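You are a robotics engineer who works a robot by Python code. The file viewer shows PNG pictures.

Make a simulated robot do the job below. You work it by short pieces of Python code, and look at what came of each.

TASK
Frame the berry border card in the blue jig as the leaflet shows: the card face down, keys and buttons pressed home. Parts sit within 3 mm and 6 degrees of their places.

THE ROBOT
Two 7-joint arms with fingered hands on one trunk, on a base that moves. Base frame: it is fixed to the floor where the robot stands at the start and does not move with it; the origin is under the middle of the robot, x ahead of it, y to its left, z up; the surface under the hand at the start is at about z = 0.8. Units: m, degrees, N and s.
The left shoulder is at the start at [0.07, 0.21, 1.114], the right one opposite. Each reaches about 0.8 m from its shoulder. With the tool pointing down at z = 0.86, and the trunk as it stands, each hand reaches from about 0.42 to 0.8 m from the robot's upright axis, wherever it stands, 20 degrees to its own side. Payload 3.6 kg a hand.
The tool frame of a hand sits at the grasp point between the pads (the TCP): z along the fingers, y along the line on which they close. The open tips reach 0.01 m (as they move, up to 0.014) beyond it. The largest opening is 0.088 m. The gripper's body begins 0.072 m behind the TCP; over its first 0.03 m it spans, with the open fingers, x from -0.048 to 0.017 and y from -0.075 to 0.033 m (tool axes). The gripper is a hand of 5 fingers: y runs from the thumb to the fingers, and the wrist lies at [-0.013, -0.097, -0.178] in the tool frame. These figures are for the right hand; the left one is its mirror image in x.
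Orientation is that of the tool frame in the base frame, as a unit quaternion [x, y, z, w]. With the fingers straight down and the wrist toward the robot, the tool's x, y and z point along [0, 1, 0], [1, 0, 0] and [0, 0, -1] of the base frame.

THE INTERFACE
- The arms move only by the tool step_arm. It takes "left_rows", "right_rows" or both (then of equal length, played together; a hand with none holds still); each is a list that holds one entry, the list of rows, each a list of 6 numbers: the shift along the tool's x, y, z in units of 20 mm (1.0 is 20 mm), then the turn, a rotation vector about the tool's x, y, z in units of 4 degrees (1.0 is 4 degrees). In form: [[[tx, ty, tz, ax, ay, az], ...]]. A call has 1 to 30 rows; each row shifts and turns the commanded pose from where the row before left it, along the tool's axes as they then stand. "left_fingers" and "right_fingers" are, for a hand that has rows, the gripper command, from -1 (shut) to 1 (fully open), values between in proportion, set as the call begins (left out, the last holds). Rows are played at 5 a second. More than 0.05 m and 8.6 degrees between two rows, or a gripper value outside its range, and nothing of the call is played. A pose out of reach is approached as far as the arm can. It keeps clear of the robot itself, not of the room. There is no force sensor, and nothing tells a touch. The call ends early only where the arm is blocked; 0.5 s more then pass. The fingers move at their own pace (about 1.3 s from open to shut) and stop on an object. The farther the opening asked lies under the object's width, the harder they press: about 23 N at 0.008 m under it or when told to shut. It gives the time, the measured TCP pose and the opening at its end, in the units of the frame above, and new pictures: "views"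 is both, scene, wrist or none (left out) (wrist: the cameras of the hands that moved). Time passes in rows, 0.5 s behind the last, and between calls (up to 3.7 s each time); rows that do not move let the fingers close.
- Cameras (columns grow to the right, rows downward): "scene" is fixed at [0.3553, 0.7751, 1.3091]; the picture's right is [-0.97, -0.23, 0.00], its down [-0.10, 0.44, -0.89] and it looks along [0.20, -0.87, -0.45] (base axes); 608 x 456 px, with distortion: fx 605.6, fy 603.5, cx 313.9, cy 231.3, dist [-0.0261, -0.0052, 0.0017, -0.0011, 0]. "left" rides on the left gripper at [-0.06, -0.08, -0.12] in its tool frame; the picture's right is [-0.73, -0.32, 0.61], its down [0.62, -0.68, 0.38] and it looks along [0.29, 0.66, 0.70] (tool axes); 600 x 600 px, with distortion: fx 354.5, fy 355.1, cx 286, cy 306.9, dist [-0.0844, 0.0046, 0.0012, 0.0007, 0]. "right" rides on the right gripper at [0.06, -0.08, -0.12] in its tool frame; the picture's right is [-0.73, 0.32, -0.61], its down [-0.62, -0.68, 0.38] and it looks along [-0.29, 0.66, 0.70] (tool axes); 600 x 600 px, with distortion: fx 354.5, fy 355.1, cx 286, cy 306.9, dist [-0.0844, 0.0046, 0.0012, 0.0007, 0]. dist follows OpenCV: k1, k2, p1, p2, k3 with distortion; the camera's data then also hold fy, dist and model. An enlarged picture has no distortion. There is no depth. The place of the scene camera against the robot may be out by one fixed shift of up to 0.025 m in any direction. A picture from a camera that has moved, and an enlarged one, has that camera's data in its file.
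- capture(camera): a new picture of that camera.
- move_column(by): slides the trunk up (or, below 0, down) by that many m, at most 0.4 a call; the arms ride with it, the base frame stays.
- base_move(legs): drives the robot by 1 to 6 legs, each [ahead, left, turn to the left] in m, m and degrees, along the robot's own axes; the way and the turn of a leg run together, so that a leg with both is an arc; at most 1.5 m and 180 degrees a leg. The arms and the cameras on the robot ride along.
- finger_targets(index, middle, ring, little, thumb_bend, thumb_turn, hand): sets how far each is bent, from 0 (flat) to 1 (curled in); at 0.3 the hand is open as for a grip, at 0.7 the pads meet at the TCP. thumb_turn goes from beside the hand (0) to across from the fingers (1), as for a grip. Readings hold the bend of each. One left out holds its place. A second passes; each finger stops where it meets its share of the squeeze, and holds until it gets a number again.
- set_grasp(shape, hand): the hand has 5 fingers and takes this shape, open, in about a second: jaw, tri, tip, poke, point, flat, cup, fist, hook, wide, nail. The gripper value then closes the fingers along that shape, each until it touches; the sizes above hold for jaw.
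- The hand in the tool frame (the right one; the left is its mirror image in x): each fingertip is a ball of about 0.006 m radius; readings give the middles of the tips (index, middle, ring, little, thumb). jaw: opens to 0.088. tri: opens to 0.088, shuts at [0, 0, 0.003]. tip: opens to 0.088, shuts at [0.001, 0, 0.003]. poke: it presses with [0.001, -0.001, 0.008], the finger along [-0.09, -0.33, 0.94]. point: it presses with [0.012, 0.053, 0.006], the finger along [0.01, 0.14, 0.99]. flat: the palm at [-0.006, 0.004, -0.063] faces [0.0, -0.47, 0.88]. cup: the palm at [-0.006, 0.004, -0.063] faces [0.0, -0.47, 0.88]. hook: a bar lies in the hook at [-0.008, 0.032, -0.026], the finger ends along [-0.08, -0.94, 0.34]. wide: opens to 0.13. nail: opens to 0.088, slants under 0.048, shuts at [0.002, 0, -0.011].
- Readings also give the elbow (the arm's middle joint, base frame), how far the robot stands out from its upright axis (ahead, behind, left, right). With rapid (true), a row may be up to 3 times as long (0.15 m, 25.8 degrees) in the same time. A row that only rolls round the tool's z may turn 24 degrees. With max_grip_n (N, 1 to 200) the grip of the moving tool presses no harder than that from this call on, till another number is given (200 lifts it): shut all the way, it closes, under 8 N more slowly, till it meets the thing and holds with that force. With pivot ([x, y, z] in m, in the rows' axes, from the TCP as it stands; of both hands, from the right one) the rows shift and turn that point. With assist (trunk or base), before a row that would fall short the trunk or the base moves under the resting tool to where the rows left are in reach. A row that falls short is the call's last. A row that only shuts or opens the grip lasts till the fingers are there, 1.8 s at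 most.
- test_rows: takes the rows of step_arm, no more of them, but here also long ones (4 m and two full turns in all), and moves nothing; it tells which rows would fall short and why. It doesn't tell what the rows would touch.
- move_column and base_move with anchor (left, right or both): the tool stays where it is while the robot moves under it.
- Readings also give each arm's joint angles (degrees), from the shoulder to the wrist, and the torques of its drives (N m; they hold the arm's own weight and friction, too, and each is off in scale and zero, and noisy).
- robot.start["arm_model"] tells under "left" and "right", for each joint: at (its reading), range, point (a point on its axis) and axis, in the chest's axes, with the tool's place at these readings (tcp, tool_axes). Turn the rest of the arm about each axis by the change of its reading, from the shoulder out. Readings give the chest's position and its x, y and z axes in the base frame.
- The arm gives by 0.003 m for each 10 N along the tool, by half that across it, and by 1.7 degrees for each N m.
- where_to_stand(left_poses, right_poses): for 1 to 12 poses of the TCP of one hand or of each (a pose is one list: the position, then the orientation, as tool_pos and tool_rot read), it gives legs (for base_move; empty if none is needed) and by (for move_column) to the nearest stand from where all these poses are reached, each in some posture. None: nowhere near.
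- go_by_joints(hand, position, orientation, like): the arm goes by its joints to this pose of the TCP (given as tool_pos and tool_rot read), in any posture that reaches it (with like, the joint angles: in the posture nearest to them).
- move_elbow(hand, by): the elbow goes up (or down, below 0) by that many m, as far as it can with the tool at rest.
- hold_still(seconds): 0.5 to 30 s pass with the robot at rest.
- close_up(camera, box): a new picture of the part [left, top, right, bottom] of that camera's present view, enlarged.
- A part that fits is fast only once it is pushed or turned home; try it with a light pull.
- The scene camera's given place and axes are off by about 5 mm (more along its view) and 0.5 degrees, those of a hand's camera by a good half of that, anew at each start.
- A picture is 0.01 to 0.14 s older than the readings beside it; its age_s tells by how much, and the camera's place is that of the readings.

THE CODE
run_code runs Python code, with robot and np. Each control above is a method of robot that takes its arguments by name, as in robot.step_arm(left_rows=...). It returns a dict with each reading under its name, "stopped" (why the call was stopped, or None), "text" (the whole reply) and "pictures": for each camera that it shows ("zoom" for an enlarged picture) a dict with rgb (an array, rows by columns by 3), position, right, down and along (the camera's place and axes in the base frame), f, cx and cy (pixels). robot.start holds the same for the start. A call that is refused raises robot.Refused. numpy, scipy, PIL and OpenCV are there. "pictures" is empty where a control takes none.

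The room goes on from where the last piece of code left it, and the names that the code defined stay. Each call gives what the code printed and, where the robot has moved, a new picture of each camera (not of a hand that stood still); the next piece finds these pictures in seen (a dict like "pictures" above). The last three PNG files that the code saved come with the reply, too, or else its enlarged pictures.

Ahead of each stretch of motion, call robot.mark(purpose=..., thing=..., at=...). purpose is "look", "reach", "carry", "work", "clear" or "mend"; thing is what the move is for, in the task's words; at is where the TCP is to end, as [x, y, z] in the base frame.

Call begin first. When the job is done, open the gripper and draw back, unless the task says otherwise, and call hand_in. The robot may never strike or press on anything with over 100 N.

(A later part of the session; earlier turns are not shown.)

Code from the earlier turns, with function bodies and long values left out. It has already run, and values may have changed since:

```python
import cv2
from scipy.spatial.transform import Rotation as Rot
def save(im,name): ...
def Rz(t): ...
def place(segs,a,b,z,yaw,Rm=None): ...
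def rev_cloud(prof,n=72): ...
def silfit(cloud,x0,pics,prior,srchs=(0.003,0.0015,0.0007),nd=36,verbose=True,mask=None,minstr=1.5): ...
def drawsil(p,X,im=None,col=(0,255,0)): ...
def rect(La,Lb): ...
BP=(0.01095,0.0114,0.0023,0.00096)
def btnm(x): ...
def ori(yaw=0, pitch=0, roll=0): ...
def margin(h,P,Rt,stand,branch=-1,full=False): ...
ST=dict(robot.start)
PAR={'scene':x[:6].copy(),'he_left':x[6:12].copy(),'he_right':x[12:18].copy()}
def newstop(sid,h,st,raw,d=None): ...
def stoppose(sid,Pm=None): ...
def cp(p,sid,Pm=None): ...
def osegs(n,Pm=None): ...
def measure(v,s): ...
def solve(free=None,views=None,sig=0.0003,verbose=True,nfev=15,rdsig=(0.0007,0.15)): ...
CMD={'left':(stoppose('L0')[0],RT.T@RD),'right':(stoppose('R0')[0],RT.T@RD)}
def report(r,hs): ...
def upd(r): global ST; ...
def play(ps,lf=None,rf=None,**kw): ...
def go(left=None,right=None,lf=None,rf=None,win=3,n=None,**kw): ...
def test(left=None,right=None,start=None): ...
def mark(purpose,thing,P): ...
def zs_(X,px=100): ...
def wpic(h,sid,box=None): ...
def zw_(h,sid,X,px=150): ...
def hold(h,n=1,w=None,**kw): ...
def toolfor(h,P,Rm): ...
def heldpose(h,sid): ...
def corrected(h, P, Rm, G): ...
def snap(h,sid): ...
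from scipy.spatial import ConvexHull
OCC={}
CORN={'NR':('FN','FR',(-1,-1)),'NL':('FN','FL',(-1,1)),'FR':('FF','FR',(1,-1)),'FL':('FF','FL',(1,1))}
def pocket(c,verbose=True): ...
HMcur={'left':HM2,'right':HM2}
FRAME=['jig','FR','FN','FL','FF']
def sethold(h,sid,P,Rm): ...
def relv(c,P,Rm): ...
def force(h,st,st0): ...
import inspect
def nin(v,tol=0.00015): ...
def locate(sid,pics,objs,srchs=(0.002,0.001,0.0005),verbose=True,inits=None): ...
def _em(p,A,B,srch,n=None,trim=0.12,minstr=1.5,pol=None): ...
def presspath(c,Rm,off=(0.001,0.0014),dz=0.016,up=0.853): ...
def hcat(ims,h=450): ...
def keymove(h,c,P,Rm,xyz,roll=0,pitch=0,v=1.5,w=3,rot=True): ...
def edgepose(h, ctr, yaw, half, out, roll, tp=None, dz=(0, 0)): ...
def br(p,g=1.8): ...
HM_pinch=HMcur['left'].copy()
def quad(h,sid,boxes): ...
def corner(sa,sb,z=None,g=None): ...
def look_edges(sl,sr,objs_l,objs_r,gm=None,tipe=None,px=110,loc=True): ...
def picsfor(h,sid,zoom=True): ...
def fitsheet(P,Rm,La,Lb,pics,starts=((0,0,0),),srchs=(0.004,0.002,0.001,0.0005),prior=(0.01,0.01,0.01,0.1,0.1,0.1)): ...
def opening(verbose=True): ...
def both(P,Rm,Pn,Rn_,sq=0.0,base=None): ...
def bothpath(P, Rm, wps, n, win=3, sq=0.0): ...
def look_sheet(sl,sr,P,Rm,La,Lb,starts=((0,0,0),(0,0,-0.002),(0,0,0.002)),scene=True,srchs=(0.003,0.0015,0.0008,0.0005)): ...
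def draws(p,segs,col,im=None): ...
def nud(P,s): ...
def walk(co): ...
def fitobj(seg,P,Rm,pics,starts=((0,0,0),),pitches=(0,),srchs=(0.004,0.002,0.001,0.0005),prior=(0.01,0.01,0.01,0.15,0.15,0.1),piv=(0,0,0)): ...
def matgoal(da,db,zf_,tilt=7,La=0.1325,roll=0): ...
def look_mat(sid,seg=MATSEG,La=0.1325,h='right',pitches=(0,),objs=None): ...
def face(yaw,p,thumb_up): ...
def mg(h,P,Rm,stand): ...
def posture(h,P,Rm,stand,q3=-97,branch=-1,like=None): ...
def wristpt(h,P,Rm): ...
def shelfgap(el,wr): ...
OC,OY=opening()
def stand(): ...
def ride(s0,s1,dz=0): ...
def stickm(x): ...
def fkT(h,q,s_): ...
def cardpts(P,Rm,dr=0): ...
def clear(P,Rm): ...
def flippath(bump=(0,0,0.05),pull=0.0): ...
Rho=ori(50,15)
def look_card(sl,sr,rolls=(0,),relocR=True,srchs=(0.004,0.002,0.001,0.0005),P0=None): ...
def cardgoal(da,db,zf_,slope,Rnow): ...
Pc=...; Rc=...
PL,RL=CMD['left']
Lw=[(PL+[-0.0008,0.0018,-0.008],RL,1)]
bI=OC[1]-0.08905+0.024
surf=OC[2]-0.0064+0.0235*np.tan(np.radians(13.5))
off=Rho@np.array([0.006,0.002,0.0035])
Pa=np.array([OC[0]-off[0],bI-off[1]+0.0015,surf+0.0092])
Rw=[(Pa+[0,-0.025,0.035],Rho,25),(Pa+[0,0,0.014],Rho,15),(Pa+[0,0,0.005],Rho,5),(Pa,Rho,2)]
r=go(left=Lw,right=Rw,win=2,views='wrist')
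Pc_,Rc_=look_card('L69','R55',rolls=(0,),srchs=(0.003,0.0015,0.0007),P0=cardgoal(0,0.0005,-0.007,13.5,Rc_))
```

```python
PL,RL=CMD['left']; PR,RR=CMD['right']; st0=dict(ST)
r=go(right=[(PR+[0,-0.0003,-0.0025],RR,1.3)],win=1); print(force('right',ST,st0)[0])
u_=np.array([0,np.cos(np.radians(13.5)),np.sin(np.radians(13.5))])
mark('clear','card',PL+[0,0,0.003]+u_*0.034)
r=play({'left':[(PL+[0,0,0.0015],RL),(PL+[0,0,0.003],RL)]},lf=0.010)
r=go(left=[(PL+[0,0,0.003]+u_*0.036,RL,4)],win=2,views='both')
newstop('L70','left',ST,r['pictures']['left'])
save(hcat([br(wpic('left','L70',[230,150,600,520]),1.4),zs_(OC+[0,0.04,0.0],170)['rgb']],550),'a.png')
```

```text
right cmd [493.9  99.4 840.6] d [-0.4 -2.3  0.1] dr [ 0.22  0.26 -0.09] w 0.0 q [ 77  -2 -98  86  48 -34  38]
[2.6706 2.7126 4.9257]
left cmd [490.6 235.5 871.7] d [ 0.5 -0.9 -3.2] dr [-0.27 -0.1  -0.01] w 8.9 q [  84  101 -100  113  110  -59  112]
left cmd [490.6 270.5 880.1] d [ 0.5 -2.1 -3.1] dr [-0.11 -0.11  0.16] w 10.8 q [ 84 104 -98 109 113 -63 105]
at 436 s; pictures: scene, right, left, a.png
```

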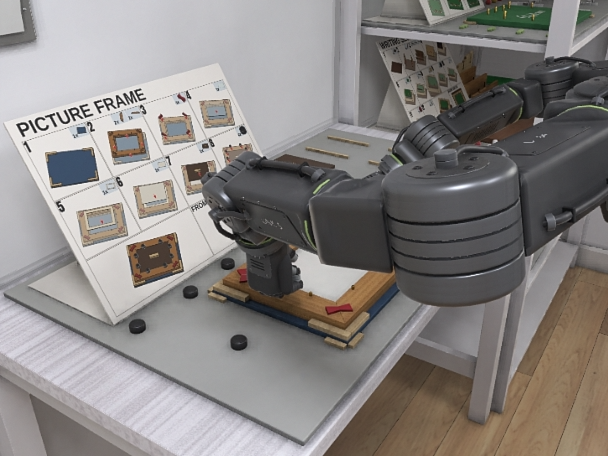

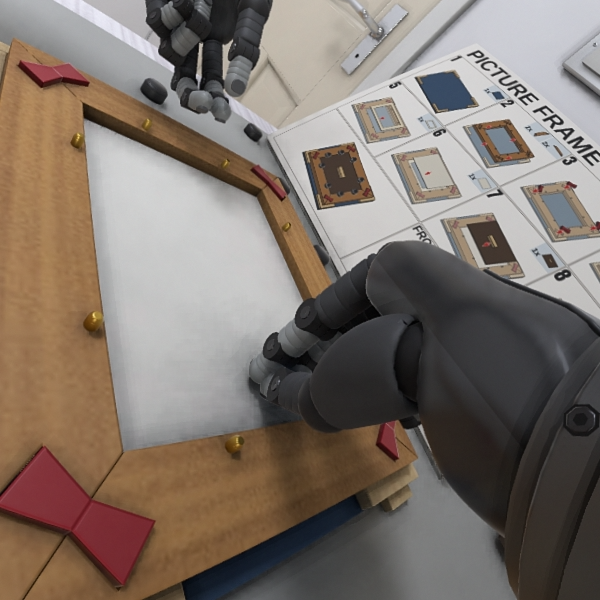

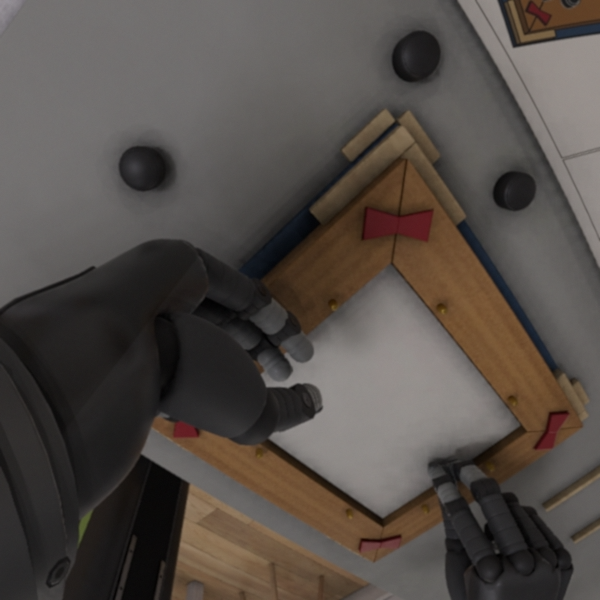

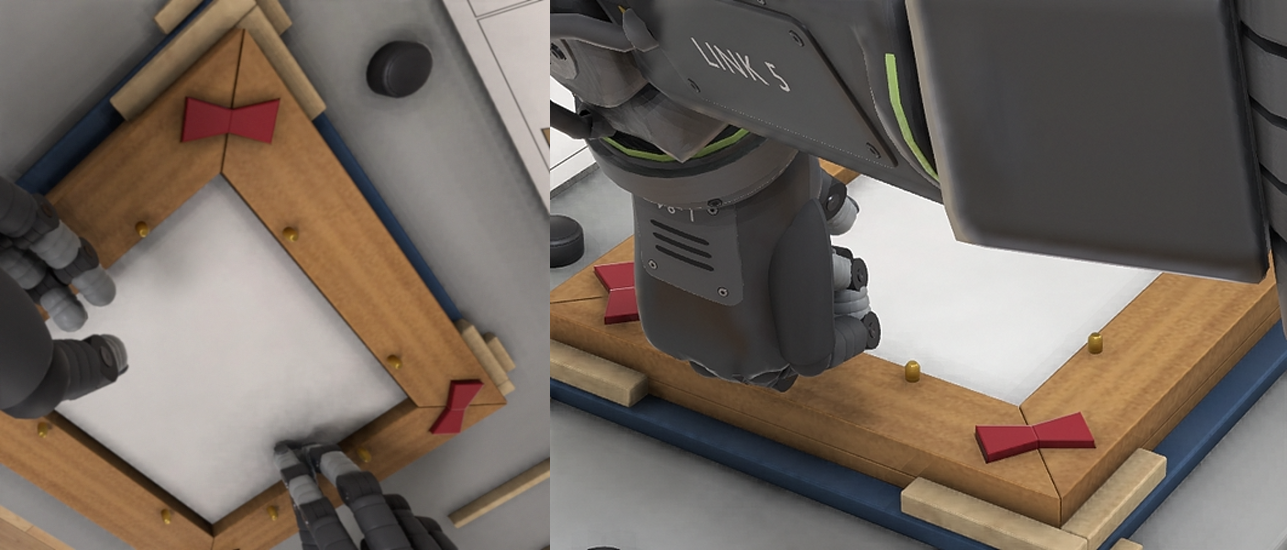

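```python
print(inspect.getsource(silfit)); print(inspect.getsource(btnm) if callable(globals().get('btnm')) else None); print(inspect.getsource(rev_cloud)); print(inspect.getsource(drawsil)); print(BP, PAR['handle'],PAR['back'])
B0=dict(b1=(0.497,0.378),b2=(0.634,0.424),b3=(0.632,0.323),b4=(0.639,0.230),b5=(0.492,-0.111),b6=(0.462,-0.072),b7=(0.420,-0.103),b8=(0.738,-0.006))
PIN0=dict(LN=(0.460,0.263),LF=(0.522,0.263),FLp=(0.563,0.217),NLp=(0.419,0.217),RN=(0.460,0.075),RF=(0.522,0.075),FRp=(0.563,0.121),NRp=(0.419,0.121))
def bestyaw(h,xy,z,s_,yaws,roll=0):
    v=[margin(h,np.r_[xy,z],ori(y,0,roll),s_) for y in yaws]; i=int(np.argmax(v)); return '%d@%d'%(v[i],yaws[i])
for st_ in [(0,0,19),(0,0,10),(0,0.03,15),(0,0.06,10),(0,0.06,19),(0,0.1,10)]:
    for cz in (1.13,1.18,1.22):
        s_=st_+(cz,)
        print(s_,'back',round(margin('right',np.array([0.772,-0.125,0.832]),ori(0),s_)),round(margin('right',np.array([0.491,0.169,0.845]),ori(0),s_)),
          'L:',[bestyaw('left',B0[b_],0.82,s_,(-60,-30,0,30,60)) for b_ in ('b1','b2','b3','b4')],'R:',[bestyaw('right',B0[b_],0.82,s_,(-20,0,20,40)) for b_ in ('b5','b7','b8')],'pins',[bestyaw('left' if i<4 else 'right',xy,0.846,s_,(-60,-30,0,30,60)) for i,xy in enumerate(PIN0.values()) if i in (2,3,6,7)])
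```

```text
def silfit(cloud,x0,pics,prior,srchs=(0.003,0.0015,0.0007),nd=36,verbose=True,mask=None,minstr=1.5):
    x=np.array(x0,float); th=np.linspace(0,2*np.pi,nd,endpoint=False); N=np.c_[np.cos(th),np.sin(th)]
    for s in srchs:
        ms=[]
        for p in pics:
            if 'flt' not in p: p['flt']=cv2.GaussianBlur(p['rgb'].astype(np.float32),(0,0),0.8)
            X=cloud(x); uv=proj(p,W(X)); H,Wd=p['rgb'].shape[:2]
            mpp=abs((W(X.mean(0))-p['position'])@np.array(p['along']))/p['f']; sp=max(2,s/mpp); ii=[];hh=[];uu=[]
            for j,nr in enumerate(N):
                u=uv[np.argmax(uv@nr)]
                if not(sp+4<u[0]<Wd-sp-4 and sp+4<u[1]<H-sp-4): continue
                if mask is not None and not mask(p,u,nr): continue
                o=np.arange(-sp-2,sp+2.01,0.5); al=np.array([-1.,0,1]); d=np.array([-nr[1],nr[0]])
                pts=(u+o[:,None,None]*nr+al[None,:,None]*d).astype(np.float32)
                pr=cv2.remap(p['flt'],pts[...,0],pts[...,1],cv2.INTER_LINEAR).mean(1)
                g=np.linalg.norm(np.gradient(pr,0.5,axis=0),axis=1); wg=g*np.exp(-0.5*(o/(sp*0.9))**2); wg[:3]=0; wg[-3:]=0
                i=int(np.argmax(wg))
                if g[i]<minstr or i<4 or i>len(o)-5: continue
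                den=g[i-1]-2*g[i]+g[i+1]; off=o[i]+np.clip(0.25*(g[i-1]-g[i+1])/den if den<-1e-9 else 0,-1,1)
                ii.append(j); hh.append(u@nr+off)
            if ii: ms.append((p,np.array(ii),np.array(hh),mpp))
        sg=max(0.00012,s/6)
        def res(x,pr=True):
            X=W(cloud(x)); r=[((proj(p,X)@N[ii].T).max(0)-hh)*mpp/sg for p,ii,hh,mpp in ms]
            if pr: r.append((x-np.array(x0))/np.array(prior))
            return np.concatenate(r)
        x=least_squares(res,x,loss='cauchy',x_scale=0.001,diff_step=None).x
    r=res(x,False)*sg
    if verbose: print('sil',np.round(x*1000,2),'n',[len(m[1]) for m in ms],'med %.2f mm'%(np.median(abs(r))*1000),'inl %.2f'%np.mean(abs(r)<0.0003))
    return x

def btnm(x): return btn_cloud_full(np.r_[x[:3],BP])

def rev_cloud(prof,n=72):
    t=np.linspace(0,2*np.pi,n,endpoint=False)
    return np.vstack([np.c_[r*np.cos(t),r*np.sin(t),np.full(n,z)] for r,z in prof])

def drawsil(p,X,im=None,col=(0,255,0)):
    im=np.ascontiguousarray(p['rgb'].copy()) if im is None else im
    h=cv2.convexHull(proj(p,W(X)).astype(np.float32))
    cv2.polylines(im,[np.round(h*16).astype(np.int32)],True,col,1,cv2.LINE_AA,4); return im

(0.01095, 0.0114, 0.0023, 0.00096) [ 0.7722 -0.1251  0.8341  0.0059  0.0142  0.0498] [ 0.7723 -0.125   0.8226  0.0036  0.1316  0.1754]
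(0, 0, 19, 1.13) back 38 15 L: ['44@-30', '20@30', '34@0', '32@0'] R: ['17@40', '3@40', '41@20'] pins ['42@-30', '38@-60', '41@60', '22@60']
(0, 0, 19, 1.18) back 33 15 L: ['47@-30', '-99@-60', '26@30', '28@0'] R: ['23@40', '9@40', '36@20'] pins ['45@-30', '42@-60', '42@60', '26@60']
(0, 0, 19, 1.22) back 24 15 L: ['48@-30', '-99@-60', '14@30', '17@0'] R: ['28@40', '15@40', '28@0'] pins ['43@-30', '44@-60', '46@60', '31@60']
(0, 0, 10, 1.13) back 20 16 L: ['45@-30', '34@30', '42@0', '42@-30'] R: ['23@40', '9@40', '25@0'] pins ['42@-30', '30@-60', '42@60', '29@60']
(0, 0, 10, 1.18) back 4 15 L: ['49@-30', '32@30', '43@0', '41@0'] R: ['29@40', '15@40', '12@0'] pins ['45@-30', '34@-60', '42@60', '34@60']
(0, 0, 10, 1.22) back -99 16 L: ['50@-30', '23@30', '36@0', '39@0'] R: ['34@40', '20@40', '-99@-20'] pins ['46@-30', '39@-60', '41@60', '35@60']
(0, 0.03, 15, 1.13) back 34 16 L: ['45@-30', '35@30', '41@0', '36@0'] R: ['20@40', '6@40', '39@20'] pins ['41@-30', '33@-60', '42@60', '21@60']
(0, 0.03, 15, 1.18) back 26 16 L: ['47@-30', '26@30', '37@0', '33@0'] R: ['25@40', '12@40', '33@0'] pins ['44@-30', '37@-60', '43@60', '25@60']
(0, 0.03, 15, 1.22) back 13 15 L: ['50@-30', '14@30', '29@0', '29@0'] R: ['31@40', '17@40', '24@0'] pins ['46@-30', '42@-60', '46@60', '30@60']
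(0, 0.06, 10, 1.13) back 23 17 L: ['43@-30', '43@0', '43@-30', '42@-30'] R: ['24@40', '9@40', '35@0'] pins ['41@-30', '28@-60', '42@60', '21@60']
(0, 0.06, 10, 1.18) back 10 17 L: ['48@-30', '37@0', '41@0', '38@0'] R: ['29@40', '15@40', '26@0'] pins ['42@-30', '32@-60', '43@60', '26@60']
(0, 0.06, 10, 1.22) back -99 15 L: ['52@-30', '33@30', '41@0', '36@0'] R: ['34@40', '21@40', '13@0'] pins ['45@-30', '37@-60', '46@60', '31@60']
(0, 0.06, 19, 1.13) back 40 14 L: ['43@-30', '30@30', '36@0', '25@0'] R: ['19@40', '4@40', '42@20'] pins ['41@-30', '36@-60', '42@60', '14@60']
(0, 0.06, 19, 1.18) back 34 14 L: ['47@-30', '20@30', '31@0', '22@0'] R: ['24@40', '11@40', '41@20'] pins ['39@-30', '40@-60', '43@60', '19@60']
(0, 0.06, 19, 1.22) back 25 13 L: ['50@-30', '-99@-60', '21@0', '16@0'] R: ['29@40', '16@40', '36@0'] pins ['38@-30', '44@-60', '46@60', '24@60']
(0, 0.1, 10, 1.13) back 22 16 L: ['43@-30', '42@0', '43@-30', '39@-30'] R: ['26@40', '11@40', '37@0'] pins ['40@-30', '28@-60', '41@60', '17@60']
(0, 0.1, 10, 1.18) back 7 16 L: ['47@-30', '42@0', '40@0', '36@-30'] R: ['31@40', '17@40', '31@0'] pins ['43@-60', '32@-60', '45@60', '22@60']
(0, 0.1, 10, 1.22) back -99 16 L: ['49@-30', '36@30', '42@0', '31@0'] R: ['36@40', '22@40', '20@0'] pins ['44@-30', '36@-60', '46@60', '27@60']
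at 436 s; pictures: none, as the robot has not moved
```

```python
mark('clear','card',CMD['right'][0]+[0,0,0.05])
r=upd(robot.move_column(by=0.05))
for h in CMD: CMD[h]=(CMD[h][0]+[0,0,0.05],CMD[h][1])
report(r,['left','right'])
mark('reach','backing board',CMD['right'][0])
r=upd(robot.base_move(legs=[[0,0,33.3]],anchor='both')); print(stand(),r['stopped']); report(r,['left','right'])
snap('left','L71'); snap('right','R56'); save(hcat([r['pictures']['scene']['rgb'],wpic('left','L71')['rgb'],wpic('right','R56')['rgb']],450),'a.png')
```

```text
left cmd [490.6 270.5 930.1] d [ 2.2 -1.5 -4.1] dr [-0.11 -0.11  0.16] w 10.9 q [  88  103 -102  108  112  -63  106]
right cmd [493.9  99.4 890.6] d [ 1.3 -1.7 -2.7] dr [-0.    0.29 -0.  ] w 0.0 q [ 76  -2 -98  85  48 -35  37]
[-0.001   0.0007 13.9     1.1618] None
left cmd [490.6 270.5 930.1] d [ 1.4 -3.7 -2.5] dr [-0.28  0.03 -0.22] w 10.9 q [ 86  47 -97  84 115 -66 106]
right cmd [493.9  99.4 890.6] d [-1.3 -2.4 -1.4] dr [0.22 0.25 0.01] w 0.0 q [ 68  42 -90 118  27 -49  58]
at 442 s; pictures: scene, right, left, a.png
```

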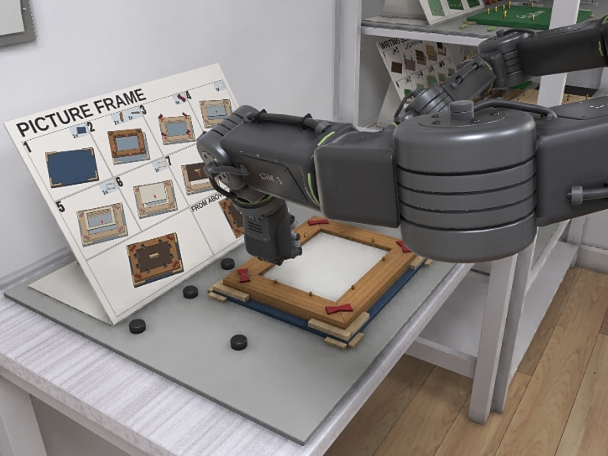

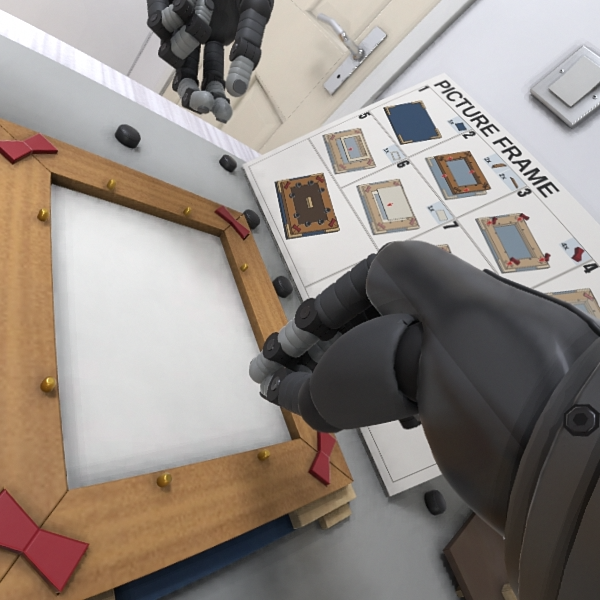

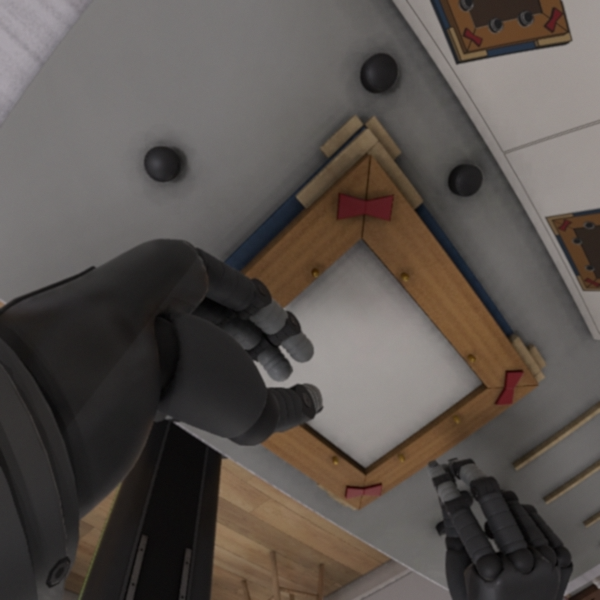

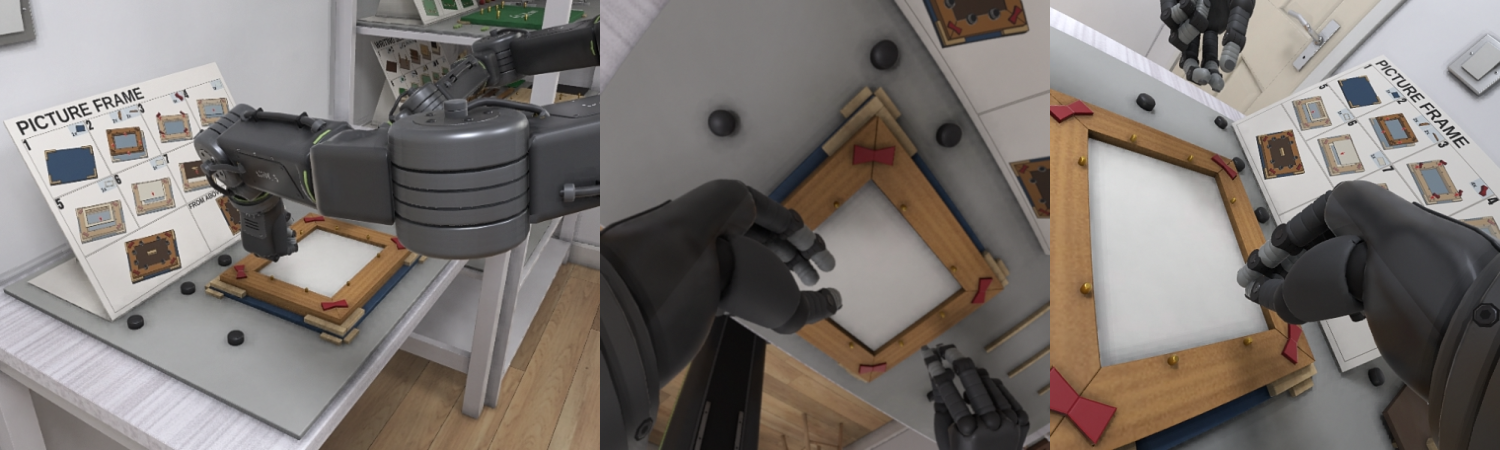

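```python
CMD['left']=(CMD['left'][0]+[0.001,-0.0022,0.0007],CMD['left'][1]); CMD['right']=(CMD['right'][0]+[-0.001,-0.001,0],CMD['right'][1])
HMcur['left']=HM_pinch
pl=quad('left','L71',[[200,100,450,350],[300,280,560,540]])+[wpic('left','L71')]; pr=quad('right','R56',[[0,100,280,380],[0,330,270,600],[170,330,400,560]])+[wpic('right','R56')]
vl=locate('L71',pl,FRAME); vr=locate('R56',pr,FRAME)
sp=[zs_(pocket(c,False)[0],110) for c in ('FL','NL','NR')]
vs=dict(sid='scene',pics=[p['raw'] for p in sp],objs=FRAME[1:],ms=None); f0={n:PAR[n].copy() for n in FRAME[1:]}
for s in (0.001,0.0005):
    for v in (vl,vr,vs): measure(v,s)
    solve(free=FRAME[1:]+['L71','R56'],views=[vl,vr,vs],verbose=False,nfev=3,sig=0.0002)
print({n:np.round((PAR[n]-f0[n])*1000,2) for n in f0}); OC,OY=opening()
for c in CORN: pocket(c)
PINPROF=[(0.0025,0),(0.0025,0.0043),(0.0016,0.0062)]
def pinm(x): return rev_cloud(PINPROF,36)+[x[0],x[1],PAR['zf'][0]]
PRAIL=dict(LN='FL',LF='FL',FLp='FF',NLp='FN',RN='FR',RF='FR',FRp='FF',NRp='FN'); PINL={}
for nm,rail in PRAIL.items():
    v=PAR[rail]; loc=(np.r_[PIN0[nm],0]-np.r_[v[:2],0])@Rz(v[2]); PINL[nm]=np.array([0.0361-0.005,np.sign(loc[1])*(0.031 if rail in('FL','FR') else 0.048)])
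def pin(nm): v=PAR[PRAIL[nm]]; return np.r_[v[:2],PAR['zf'][0]]+Rz(v[2])@np.r_[PINL[nm],0]
rows=[]
for nm in PRAIL:
    X=pin(nm); pp_=[zw_('left','L71',X+[0,0,0.003],36),zw_('right','R56',X+[0,0,0.003],48),zs_(X+[0,0,0.003],24)]
    rows.append(np.vstack([cv2.resize(drawsil(dict(p,rgb=br(p,1.3)),pinm(X)),(220,220 if i<2 else 165),interpolation=cv2.INTER_AREA) for i,p in enumerate(pp_)]))
    globals().setdefault('PINPIC',{})[nm]=pp_
save(np.hstack(rows),'a.png')
```

```text
L71 scores [216, 208, 220, 200] true-cmd [ 0.05 -1.48 -3.88] [-0.26 -0.08 -0.16] true-read [-0.38 -0.01 -0.68]
R56 scores [243, 242, 217, 171] true-cmd [ 0.86 -1.85 -2.61] [0.09 0.22 0.06] true-read [ 1.13 -0.47 -1.22]
{'FR': array([ 0.2 ,  0.06, -1.66]), 'FN': array([-0.08, -0.05, -0.01]), 'FL': array([0.  , 0.14, 2.02]), 'FF': array([0.  , 0.09, 0.63])}
opening [491.05 169.36 834.65] yaw 0.31 size 134.46 x 178.16 [np.float64(0.2), np.float64(0.23), np.float64(0.44), np.float64(0.36)]
NR [410.91  66.09 834.65] shear -0.82 gap 1.21
NL [409.38 271.9  834.65] shear -0.08 gap 0.04
FR [573.16  66.58 834.65] shear 0.37 gap 0.20
FL [571.41 272.72 834.65] shear 0.13 gap 0.91
at 442 s; pictures: a.png
```

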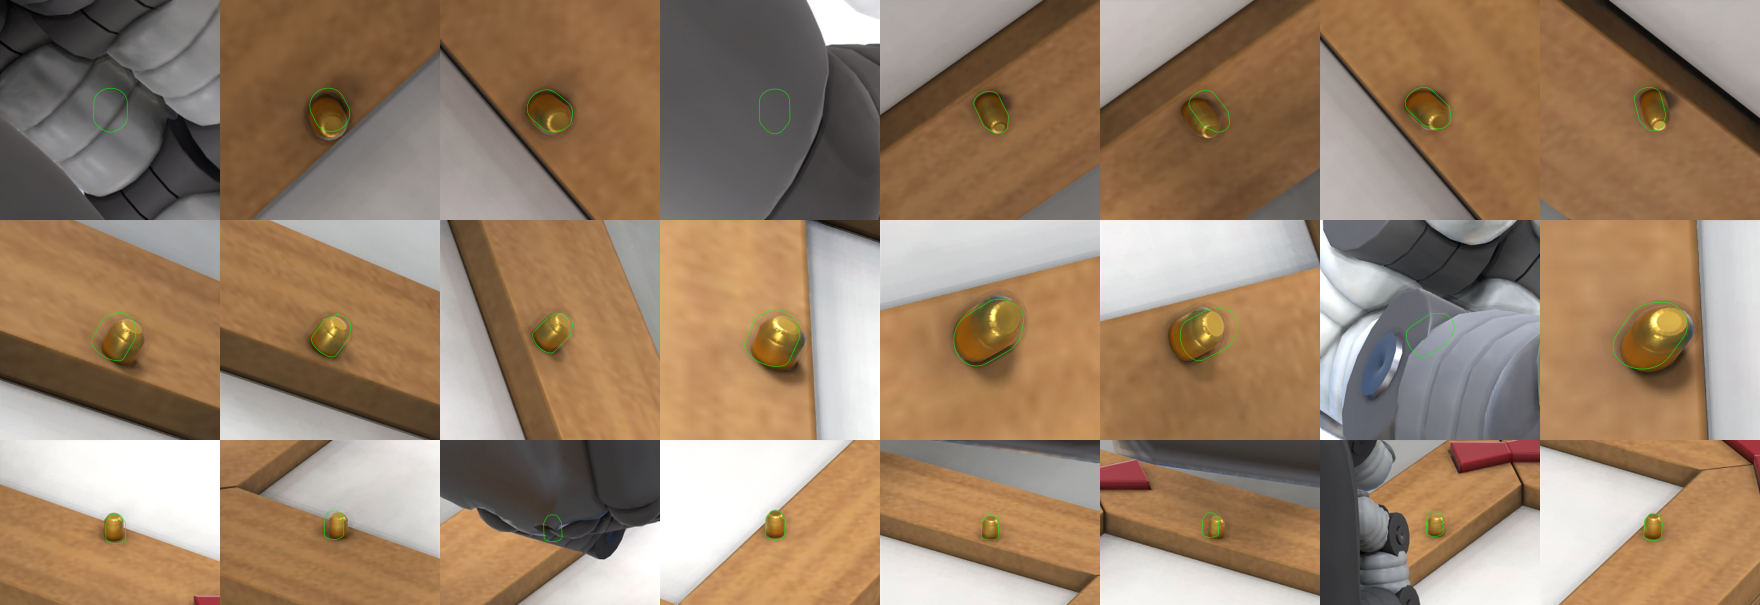

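```python
SB=(0,0,14.0,1.162)
def jpath(h,P1,R1,q3=-95,n=12,bump=0.0):
    q0=np.array(ST[h+'_joint angles']); q1=posture(h,np.array(P1),R1,SB,q3=q3)[0]; out=[]
    f0,f1=fkT(h,q0,SB),fkT(h,q1,SB); r0=Rot.from_matrix(CMD[h][1]@f0[1].T).as_rotvec(); r1=Rot.from_matrix(R1@f1[1].T).as_rotvec()
    for t in np.linspace(0,1,n+1)[1:]:
        Rm=fkT(h,q0+(q1-q0)*t,SB)[1]; out.append((CMD[h][0]*(1-t)+np.array(P1)*t+[0,0,bump*np.sin(np.pi*t)],Rot.from_rotvec(r0*(1-t)+r1*t).as_matrix()@Rm,40,7.5))
    print(h,np.round(q0),np.round(q1)); return out
Lw=jpath('left',[0.492,0.378,0.895],ori(-35),bump=0.01)
print([np.round(wristpt('left',x[0],x[1]),2).tolist() for x in Lw[::3]])
hd=PAR['handle']; Rhd=ori(np.degrees(PAR['back'][3]),0); Phd=np.r_[hd[:2],0.8325]
Rw=[([0.53,0.05,0.905],ori(42,12),35),([0.73,-0.125,0.89],ori(5,2),35),(Phd+[0,0,0.028],Rhd,20)]
rr=test(left=Lw,right=Rw+[(Phd,Rhd)]); assert 'every row is in reach' in rr['text']
mark('reach','backing board',Phd+[0,0,0.028])
r=go(left=Lw,right=Rw,lf=0.040,rf=0.034,views='both',max_grip_n=200)
newstop('L72','left',ST,r['pictures']['left']); newstop('R57','right',ST,r['pictures']['right'])
pr=quad('right','R57',[[0,100,300,400],[0,300,300,600],[200,250,450,500]])+[wpic('right','R57')]; locate('R57',pr,['back','handle'])
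p=cp(pr[-1],'R57'); save(draws(p,osegs('back')+osegs('handle'),(255,0,0)),'a.png')
```

```text
left [ 86.  47. -97.  84. 115. -66. 106.] [ 85.  57. -99.  88. 103. -42. -26.]
[[0.46, 0.4, 1.09], [0.46, 0.42, 1.09], [0.45, 0.43, 1.09], [0.44, 0.44, 1.08]]
every row is in reach
left fingertips at the last pose, as now bent (base frame): [[0.59, 0.181, 0.888], [0.602, 0.191, 0.888], [0.603, 0.212, 0.938], [0.611, 0.218, 0.942], [0.582, 0.204, 0.889]]
right fingertips at the last pose, as now bent (base frame): [[0.692, -0.365, 0.826], [0.689, -0.381, 0.827], [0.679, -0.391, 0.884], [0.675, -0.401, 0.888], [0.687, -0.372, 0.828]]
left cmd [492. 378. 895.] d [ 0.3 -1.1 -5. ] dr [-0.23  0.11 -0.16] w 39.4 q [ 75  58 -86  89  97 -47 -24]
right cmd [ 772.2 -125.1  860.5] d [ 2.3 -1.  -2.8] dr [0.32 0.05 0.03] w 31.9 q [ 75  32 -86  47  60 -48  40]
R57 scores [146, 143, 146, 141] true-cmd [ 2.2  -0.37 -3.85] [0.23 0.11 0.06] true-read [-0.06  0.59 -1.05]
at 447 s; pictures: scene, right, left, a.png
```

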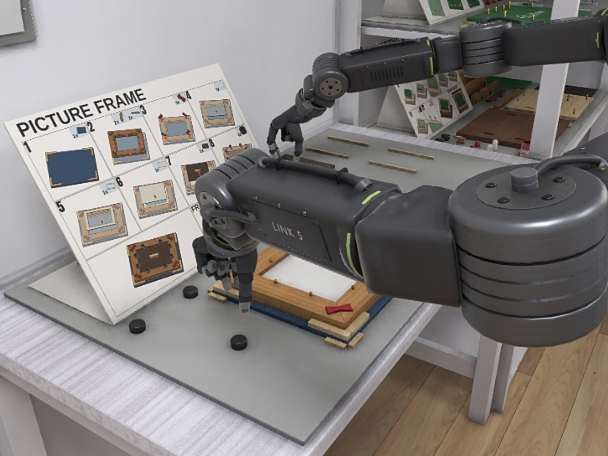

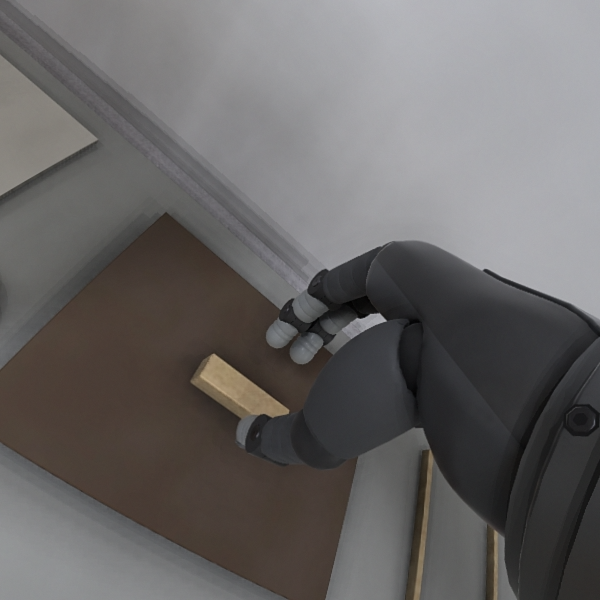

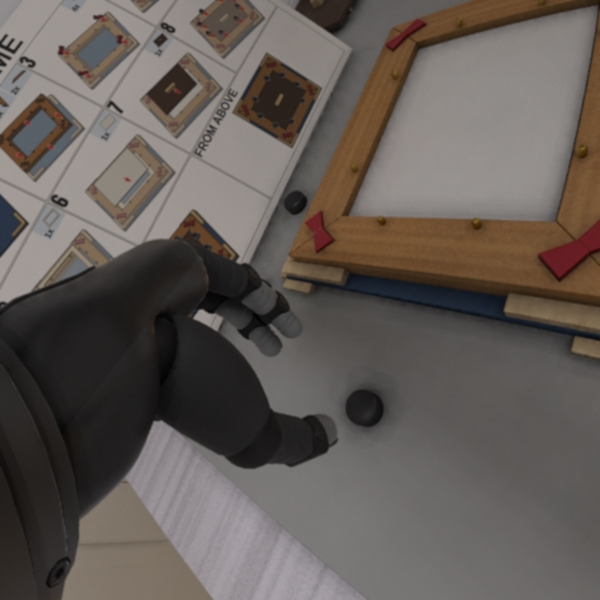

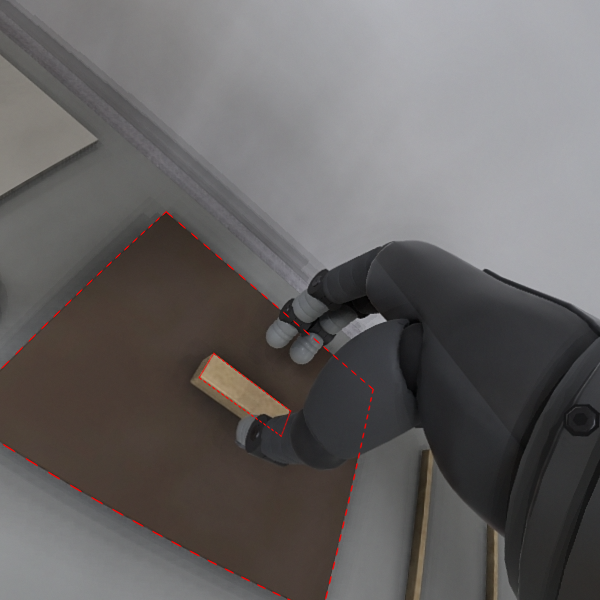

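```python
CMD['left']=(CMD['left'][0]+[0,0,-0.003],CMD['left'][1]); CMD['right']=(CMD['right'][0]+[0,-0.001,-0.002],CMD['right'][1])
Pk=np.r_[hd[:2],0.8338]+[-0.0015,0,0.0015]
mark('reach','backing board',Pk)
r=go(right=[(Pk+[0,0,0.005],Rhd,8),(Pk,Rhd,3)],win=2,views='wrist'); newstop('R58','right',ST,r['pictures']['right'])
pr=quad('right','R58',[[0,100,300,400],[0,300,300,600],[200,250,450,500]])+[wpic('right','R58')]; locate('R58',pr,['back','handle'])
Pt,Rt=stoppose('R58'); X=Pt+np.array(ST['right_fingertips'])[[0,1,4]]@Rt.T-np.r_[hd[:2],0.8226]; print(np.round(X*1000,1))
assert abs(X[:,2].mean()-0.008)<0.0018
r=hold('right',2,0.0,max_grip_n=16)
mark('carry','backing board',Pk+[0,0,0.022])
r=go(right=[(Pk+[0,0,0.022],Rhd,5)],win=2,views='wrist'); newstop('R59','right',ST,r['pictures']['right']); print(ST['right_fingertips'])
BACKSEG=list(rect(0.1318,0.1756))+[(A+[0,0,0.0115],B+[0,0,0.0115]) for A,B in rect(0.0142,0.0498)]
pr=quad('right','R59',[[0,100,300,400],[0,300,300,600],[150,280,350,480]])+[wpic('right','R59')]; PAR['R59']=PAR['R58'].copy(); pr=[cp(p,'R59') for p in pr]
bk=PAR['back']; zz=zs_(np.r_[bk[:2],0.845],100)
Pb_,Rb_=fitobj(BACKSEG,np.r_[bk[:3]]+[0,0,0.0215],Rz(bk[3]),pr,starts=((0,0,0),(0.002,0,0),(-0.002,0,0))); sethold('right','R59',Pb_,Rb_)
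sg=place(BACKSEG,*Pb_,0,Rm=Rb_); save(hcat([draws(pr[-1],sg,(255,0,0)),draws(zz,sg,(255,0,0))],550),'a.png')
```

```text
right cmd [ 770.7 -125.1  835.3] d [ 1.6  0.2 -1.4] dr [0.32 0.05 0.03] w 31.9 q [ 73  31 -86  45  59 -45  41]
R58 scores [127, 127, 126, 71] true-cmd [ 0.62  0.93 -2.26] [0.22 0.18 0.03] true-read [-0.95  0.75 -0.86]
[[ 21.5   8.1   6.4]
 [ 22.2  -7.1   7.2]
 [-24.7   0.9   8.4]]
right cmd [ 770.7 -125.1  835.3] d [ 1.4  0.2 -1.5] dr [ 0.41 -0.01  0.03] w 11.2 q [ 73  31 -86  45  59 -45  41]
right cmd [ 770.7 -125.1  857.3] d [-0.3  1.1 -1.9] dr [ 0.41 -0.01  0.03] w 11.0 q [ 75  32 -85  48  59 -48  41]
[[0.0063, 0.0103, 0.0024], [-0.0074, 0.0098, 0.0033], [-0.021, -0.0041, -0.0533], [-0.0308, -0.0051, -0.0592], [0.0002, -0.0107, 0.0023]]
scores [148, 148, 148] P [ 769.   -124.14  843.91] ypr [-1.78  0.01 -1.36]
right held [ 769.   -124.14  843.91] [-1.78  0.01 -1.36] in tool [-1.02 -0.44 10.63]
at 452 s; pictures: scene, right, a.png
```

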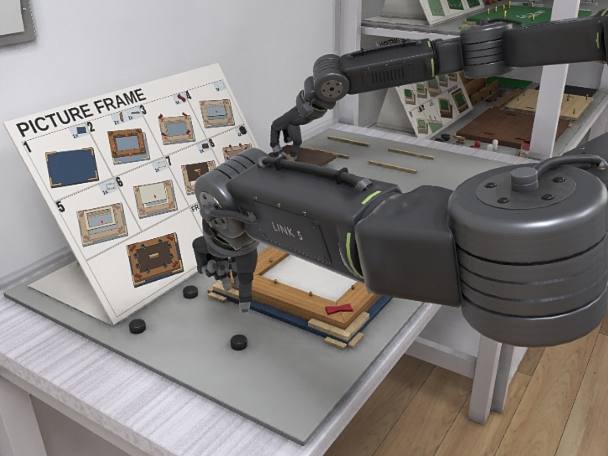

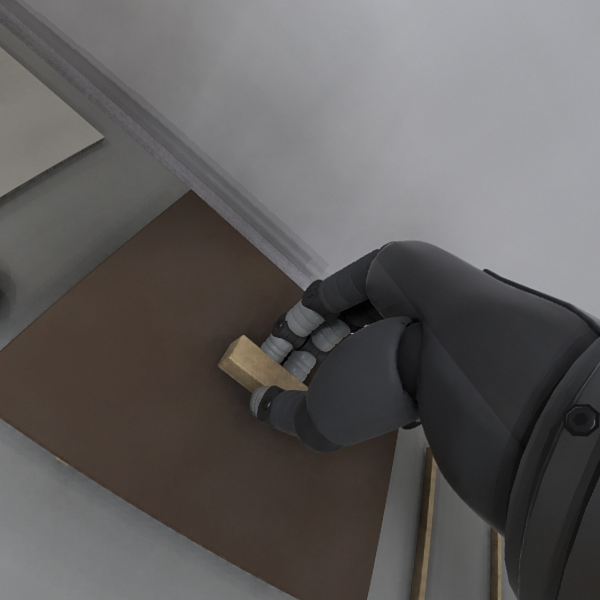

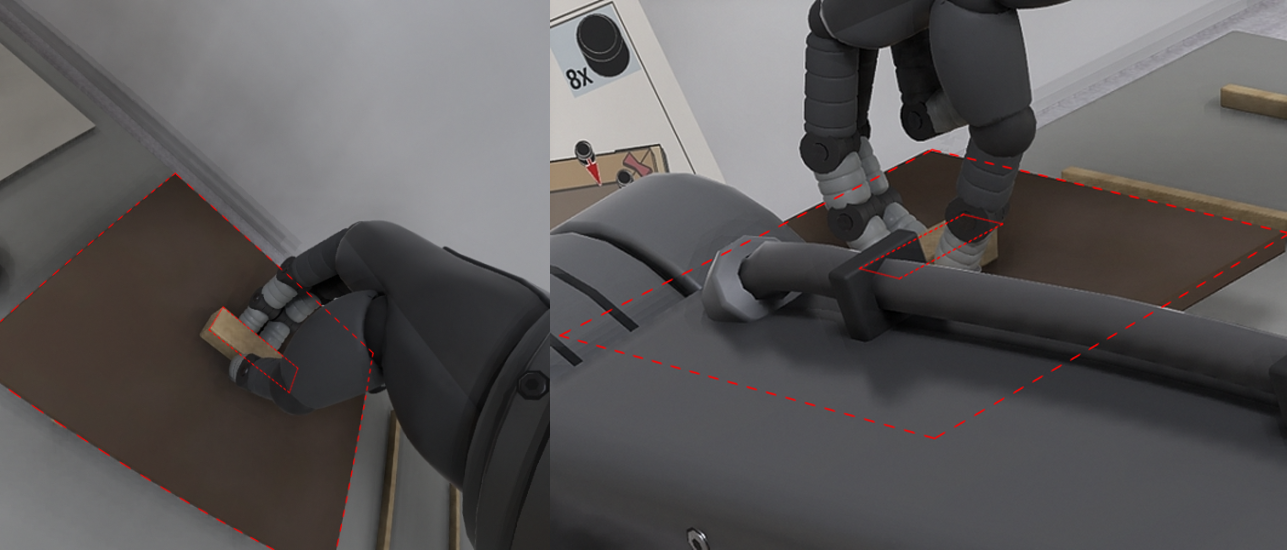

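```python
BT_=0.0066
Pt,Rt=toolfor('right',OC+[0,0,BT_+0.0095],Rz(OY)); Pt=Pt+[-0.0005,0.0005,0.0015]
P0,R0=CMD['right']
Rw=[(P0+[-0.03,0,0.015],R0,20),([0.585,-0.115,0.882],R0,30),([0.51,-0.02,0.884],Rt,30),(Pt+[0,-0.02,0.016],Rt,30),(Pt,Rt,10)]
rr=test(right=Rw); assert 'every row is in reach' in rr['text']
mark('carry','backing board',Pt)
r=go(right=Rw,win=4,views='both'); newstop('R60','right',ST,r['pictures']['right'])
def look_back(sr,sl,relocL=False,srchs=(0.003,0.0015,0.0008,0.0005)):
    P,Rm=heldpose('right',sr)
    OCC['held']=[ConvexHull(np.array([[x,y,z] for x in (-.068,.068) for y in (-.09,.09) for z in (0.001,-0.008)])@Rm.T+P).equations]
    pr=quad('right',sr,[[0,80,330,410],[0,330,270,600],[230,380,450,600]])+[wpic('right',sr)]; locate(sr,pr,FRAME)
    pl=quad('left',sl,[[280,0,600,320]])+[wpic('left',sl)]
    if relocL: locate(sl,pl,FRAME)
    OCC.pop('held'); pr=[cp(p,sr) for p in pr]; pl=[cp(p,sl) for p in pl]; zz=[zs_(OC+[0.02,0.07,0.005],110)]
    P,Rm=fitobj(BACKSEG,*heldpose('right',sr),pr+pl+zz,srchs=srchs); sethold('right',sr,P,Rm)
    X=(np.array([[x*0.0659,y*0.0878,-BT_] for x,y in ((1,1),(1,-1),(-1,1),(-1,-1))])@Rm.T+P-OC)@Rz(OY)
    print('bottom corners FL FR NL NR: gap to walls (a,b), height');print(np.round(np.c_[0.0672-abs(X[:,0]),0.08908-abs(X[:,1]),X[:,2]]*1000,2))
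    sg=place(BACKSEG,*P,0,Rm=Rm); fr=sum([osegs(n) for n in FRAME[1:]],[]); ims=[]
    for p,gn in ((pr[-1],1.1),(pl[0],1.6),(zz[0],1.1)):
        q=dict(p); q['rgb']=br(p,gn); ims.append(draws(q,sg,(255,0,0),draws(q,fr,(0,255,255))))
    save(hcat(ims,560),'a.png'); return P,Rm
Pb_,Rb_=look_back('R60','L72',True)
```

```text
every row is in reach
right fingertips at the last pose, as now bent (base frame): [[0.533, 0.003, 0.86], [0.528, -0.01, 0.86], [0.51, -0.021, 0.916], [0.506, -0.03, 0.921], [0.51, 0.003, 0.861]]
right cmd [491.  170.6 862.9] d [0.2 0.1 0.9] dr [-0.01  0.27  0.05] w 11.5 q [  96    5 -118   95   55  -72  116]
R60 scores [128, 119, 128, 127] true-cmd [ 0.72 -0.64  0.24] [0.01 0.33 0.1 ] true-read [ 0.49 -0.69 -0.66]
L72 scores [135, 135, 128, 136] true-cmd [ 1.12 -0.74 -1.92] [-0.23  0.27 -0.28] true-read [0.78 0.39 0.08]
scores [248] P [490.95 169.23 852.63] ypr [ 1.17  1.69 -0.  ]
right held [490.95 169.23 852.63] [ 1.17  1.69 -0.  ] in tool [-0.99 -0.71 10.49]
bottom corners FL FR NL NR: gap to walls (a,b), height
[[ 2.95  0.43  9.44]
 [ 0.32  2.15  9.45]
 [-0.28  2.41 13.33]
 [ 2.36  0.17 13.34]]
at 458 s; pictures: scene, right, a.png
```

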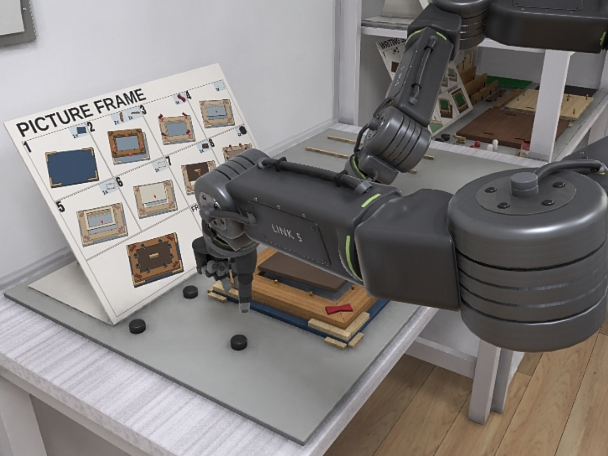

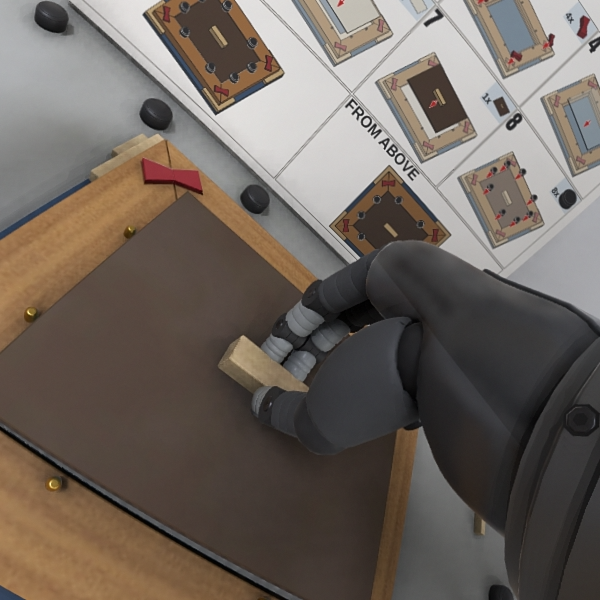

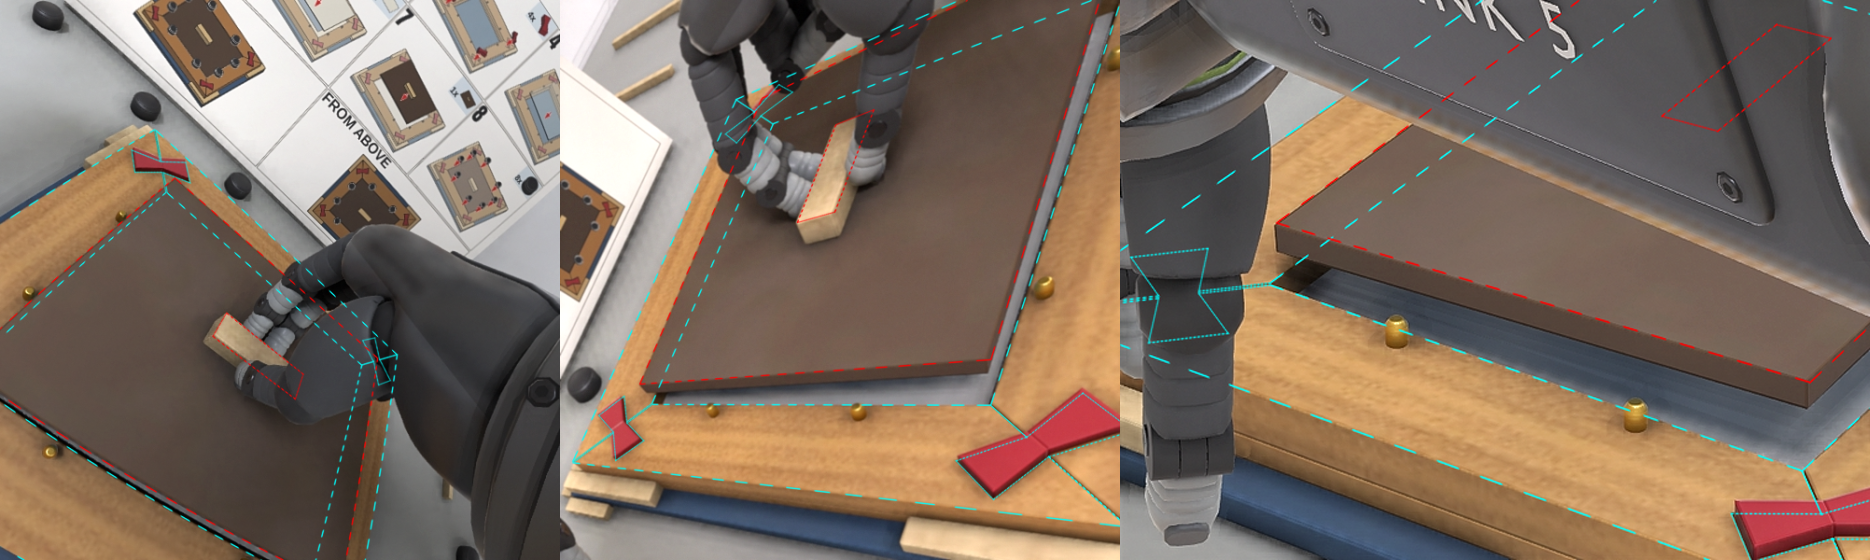

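```python
Pc,Rc=corrected('right',Pb_,Rb_,(OC+[0,0,BT_+0.0022],Rz(OY)@Rot.from_euler('y',0.5,degrees=True).as_matrix()))
r=go(right=[(Pc,Rc,2.4,0.6)],win=1,views='wrist'); newstop('R61','right',ST,r['pictures']['right'])
Pb_,Rb_=look_back('R61','L72')
```

```text
right cmd [490.9 170.7 853.7] d [-0.3 -0.4 -0.1] dr [ 0.03  0.33 -0.09] w 11.4 q [  94    4 -119   94   53  -73  118]
R61 scores [84, 65, 21, 84] true-cmd [-0.24 -0.16  0.58] [-0.02  0.37  0.09] true-read [0.07 0.24 0.69]
scores [227] P [489.91 169.48 843.7 ] ypr [1.08 1.42 1.25]
right held [489.91 169.48 843.7 ] [1.08 1.42 1.25] in tool [-1.35 -0.91 10.55]
bottom corners FL FR NL NR: gap to walls (a,b), height
[[ 3.77  0.15  2.74]
 [ 1.5   2.47 -1.09]
 [-1.12  1.92  6.01]
 [ 1.15  0.69  2.18]]
at 459 s; pictures: scene, right, a.png
```

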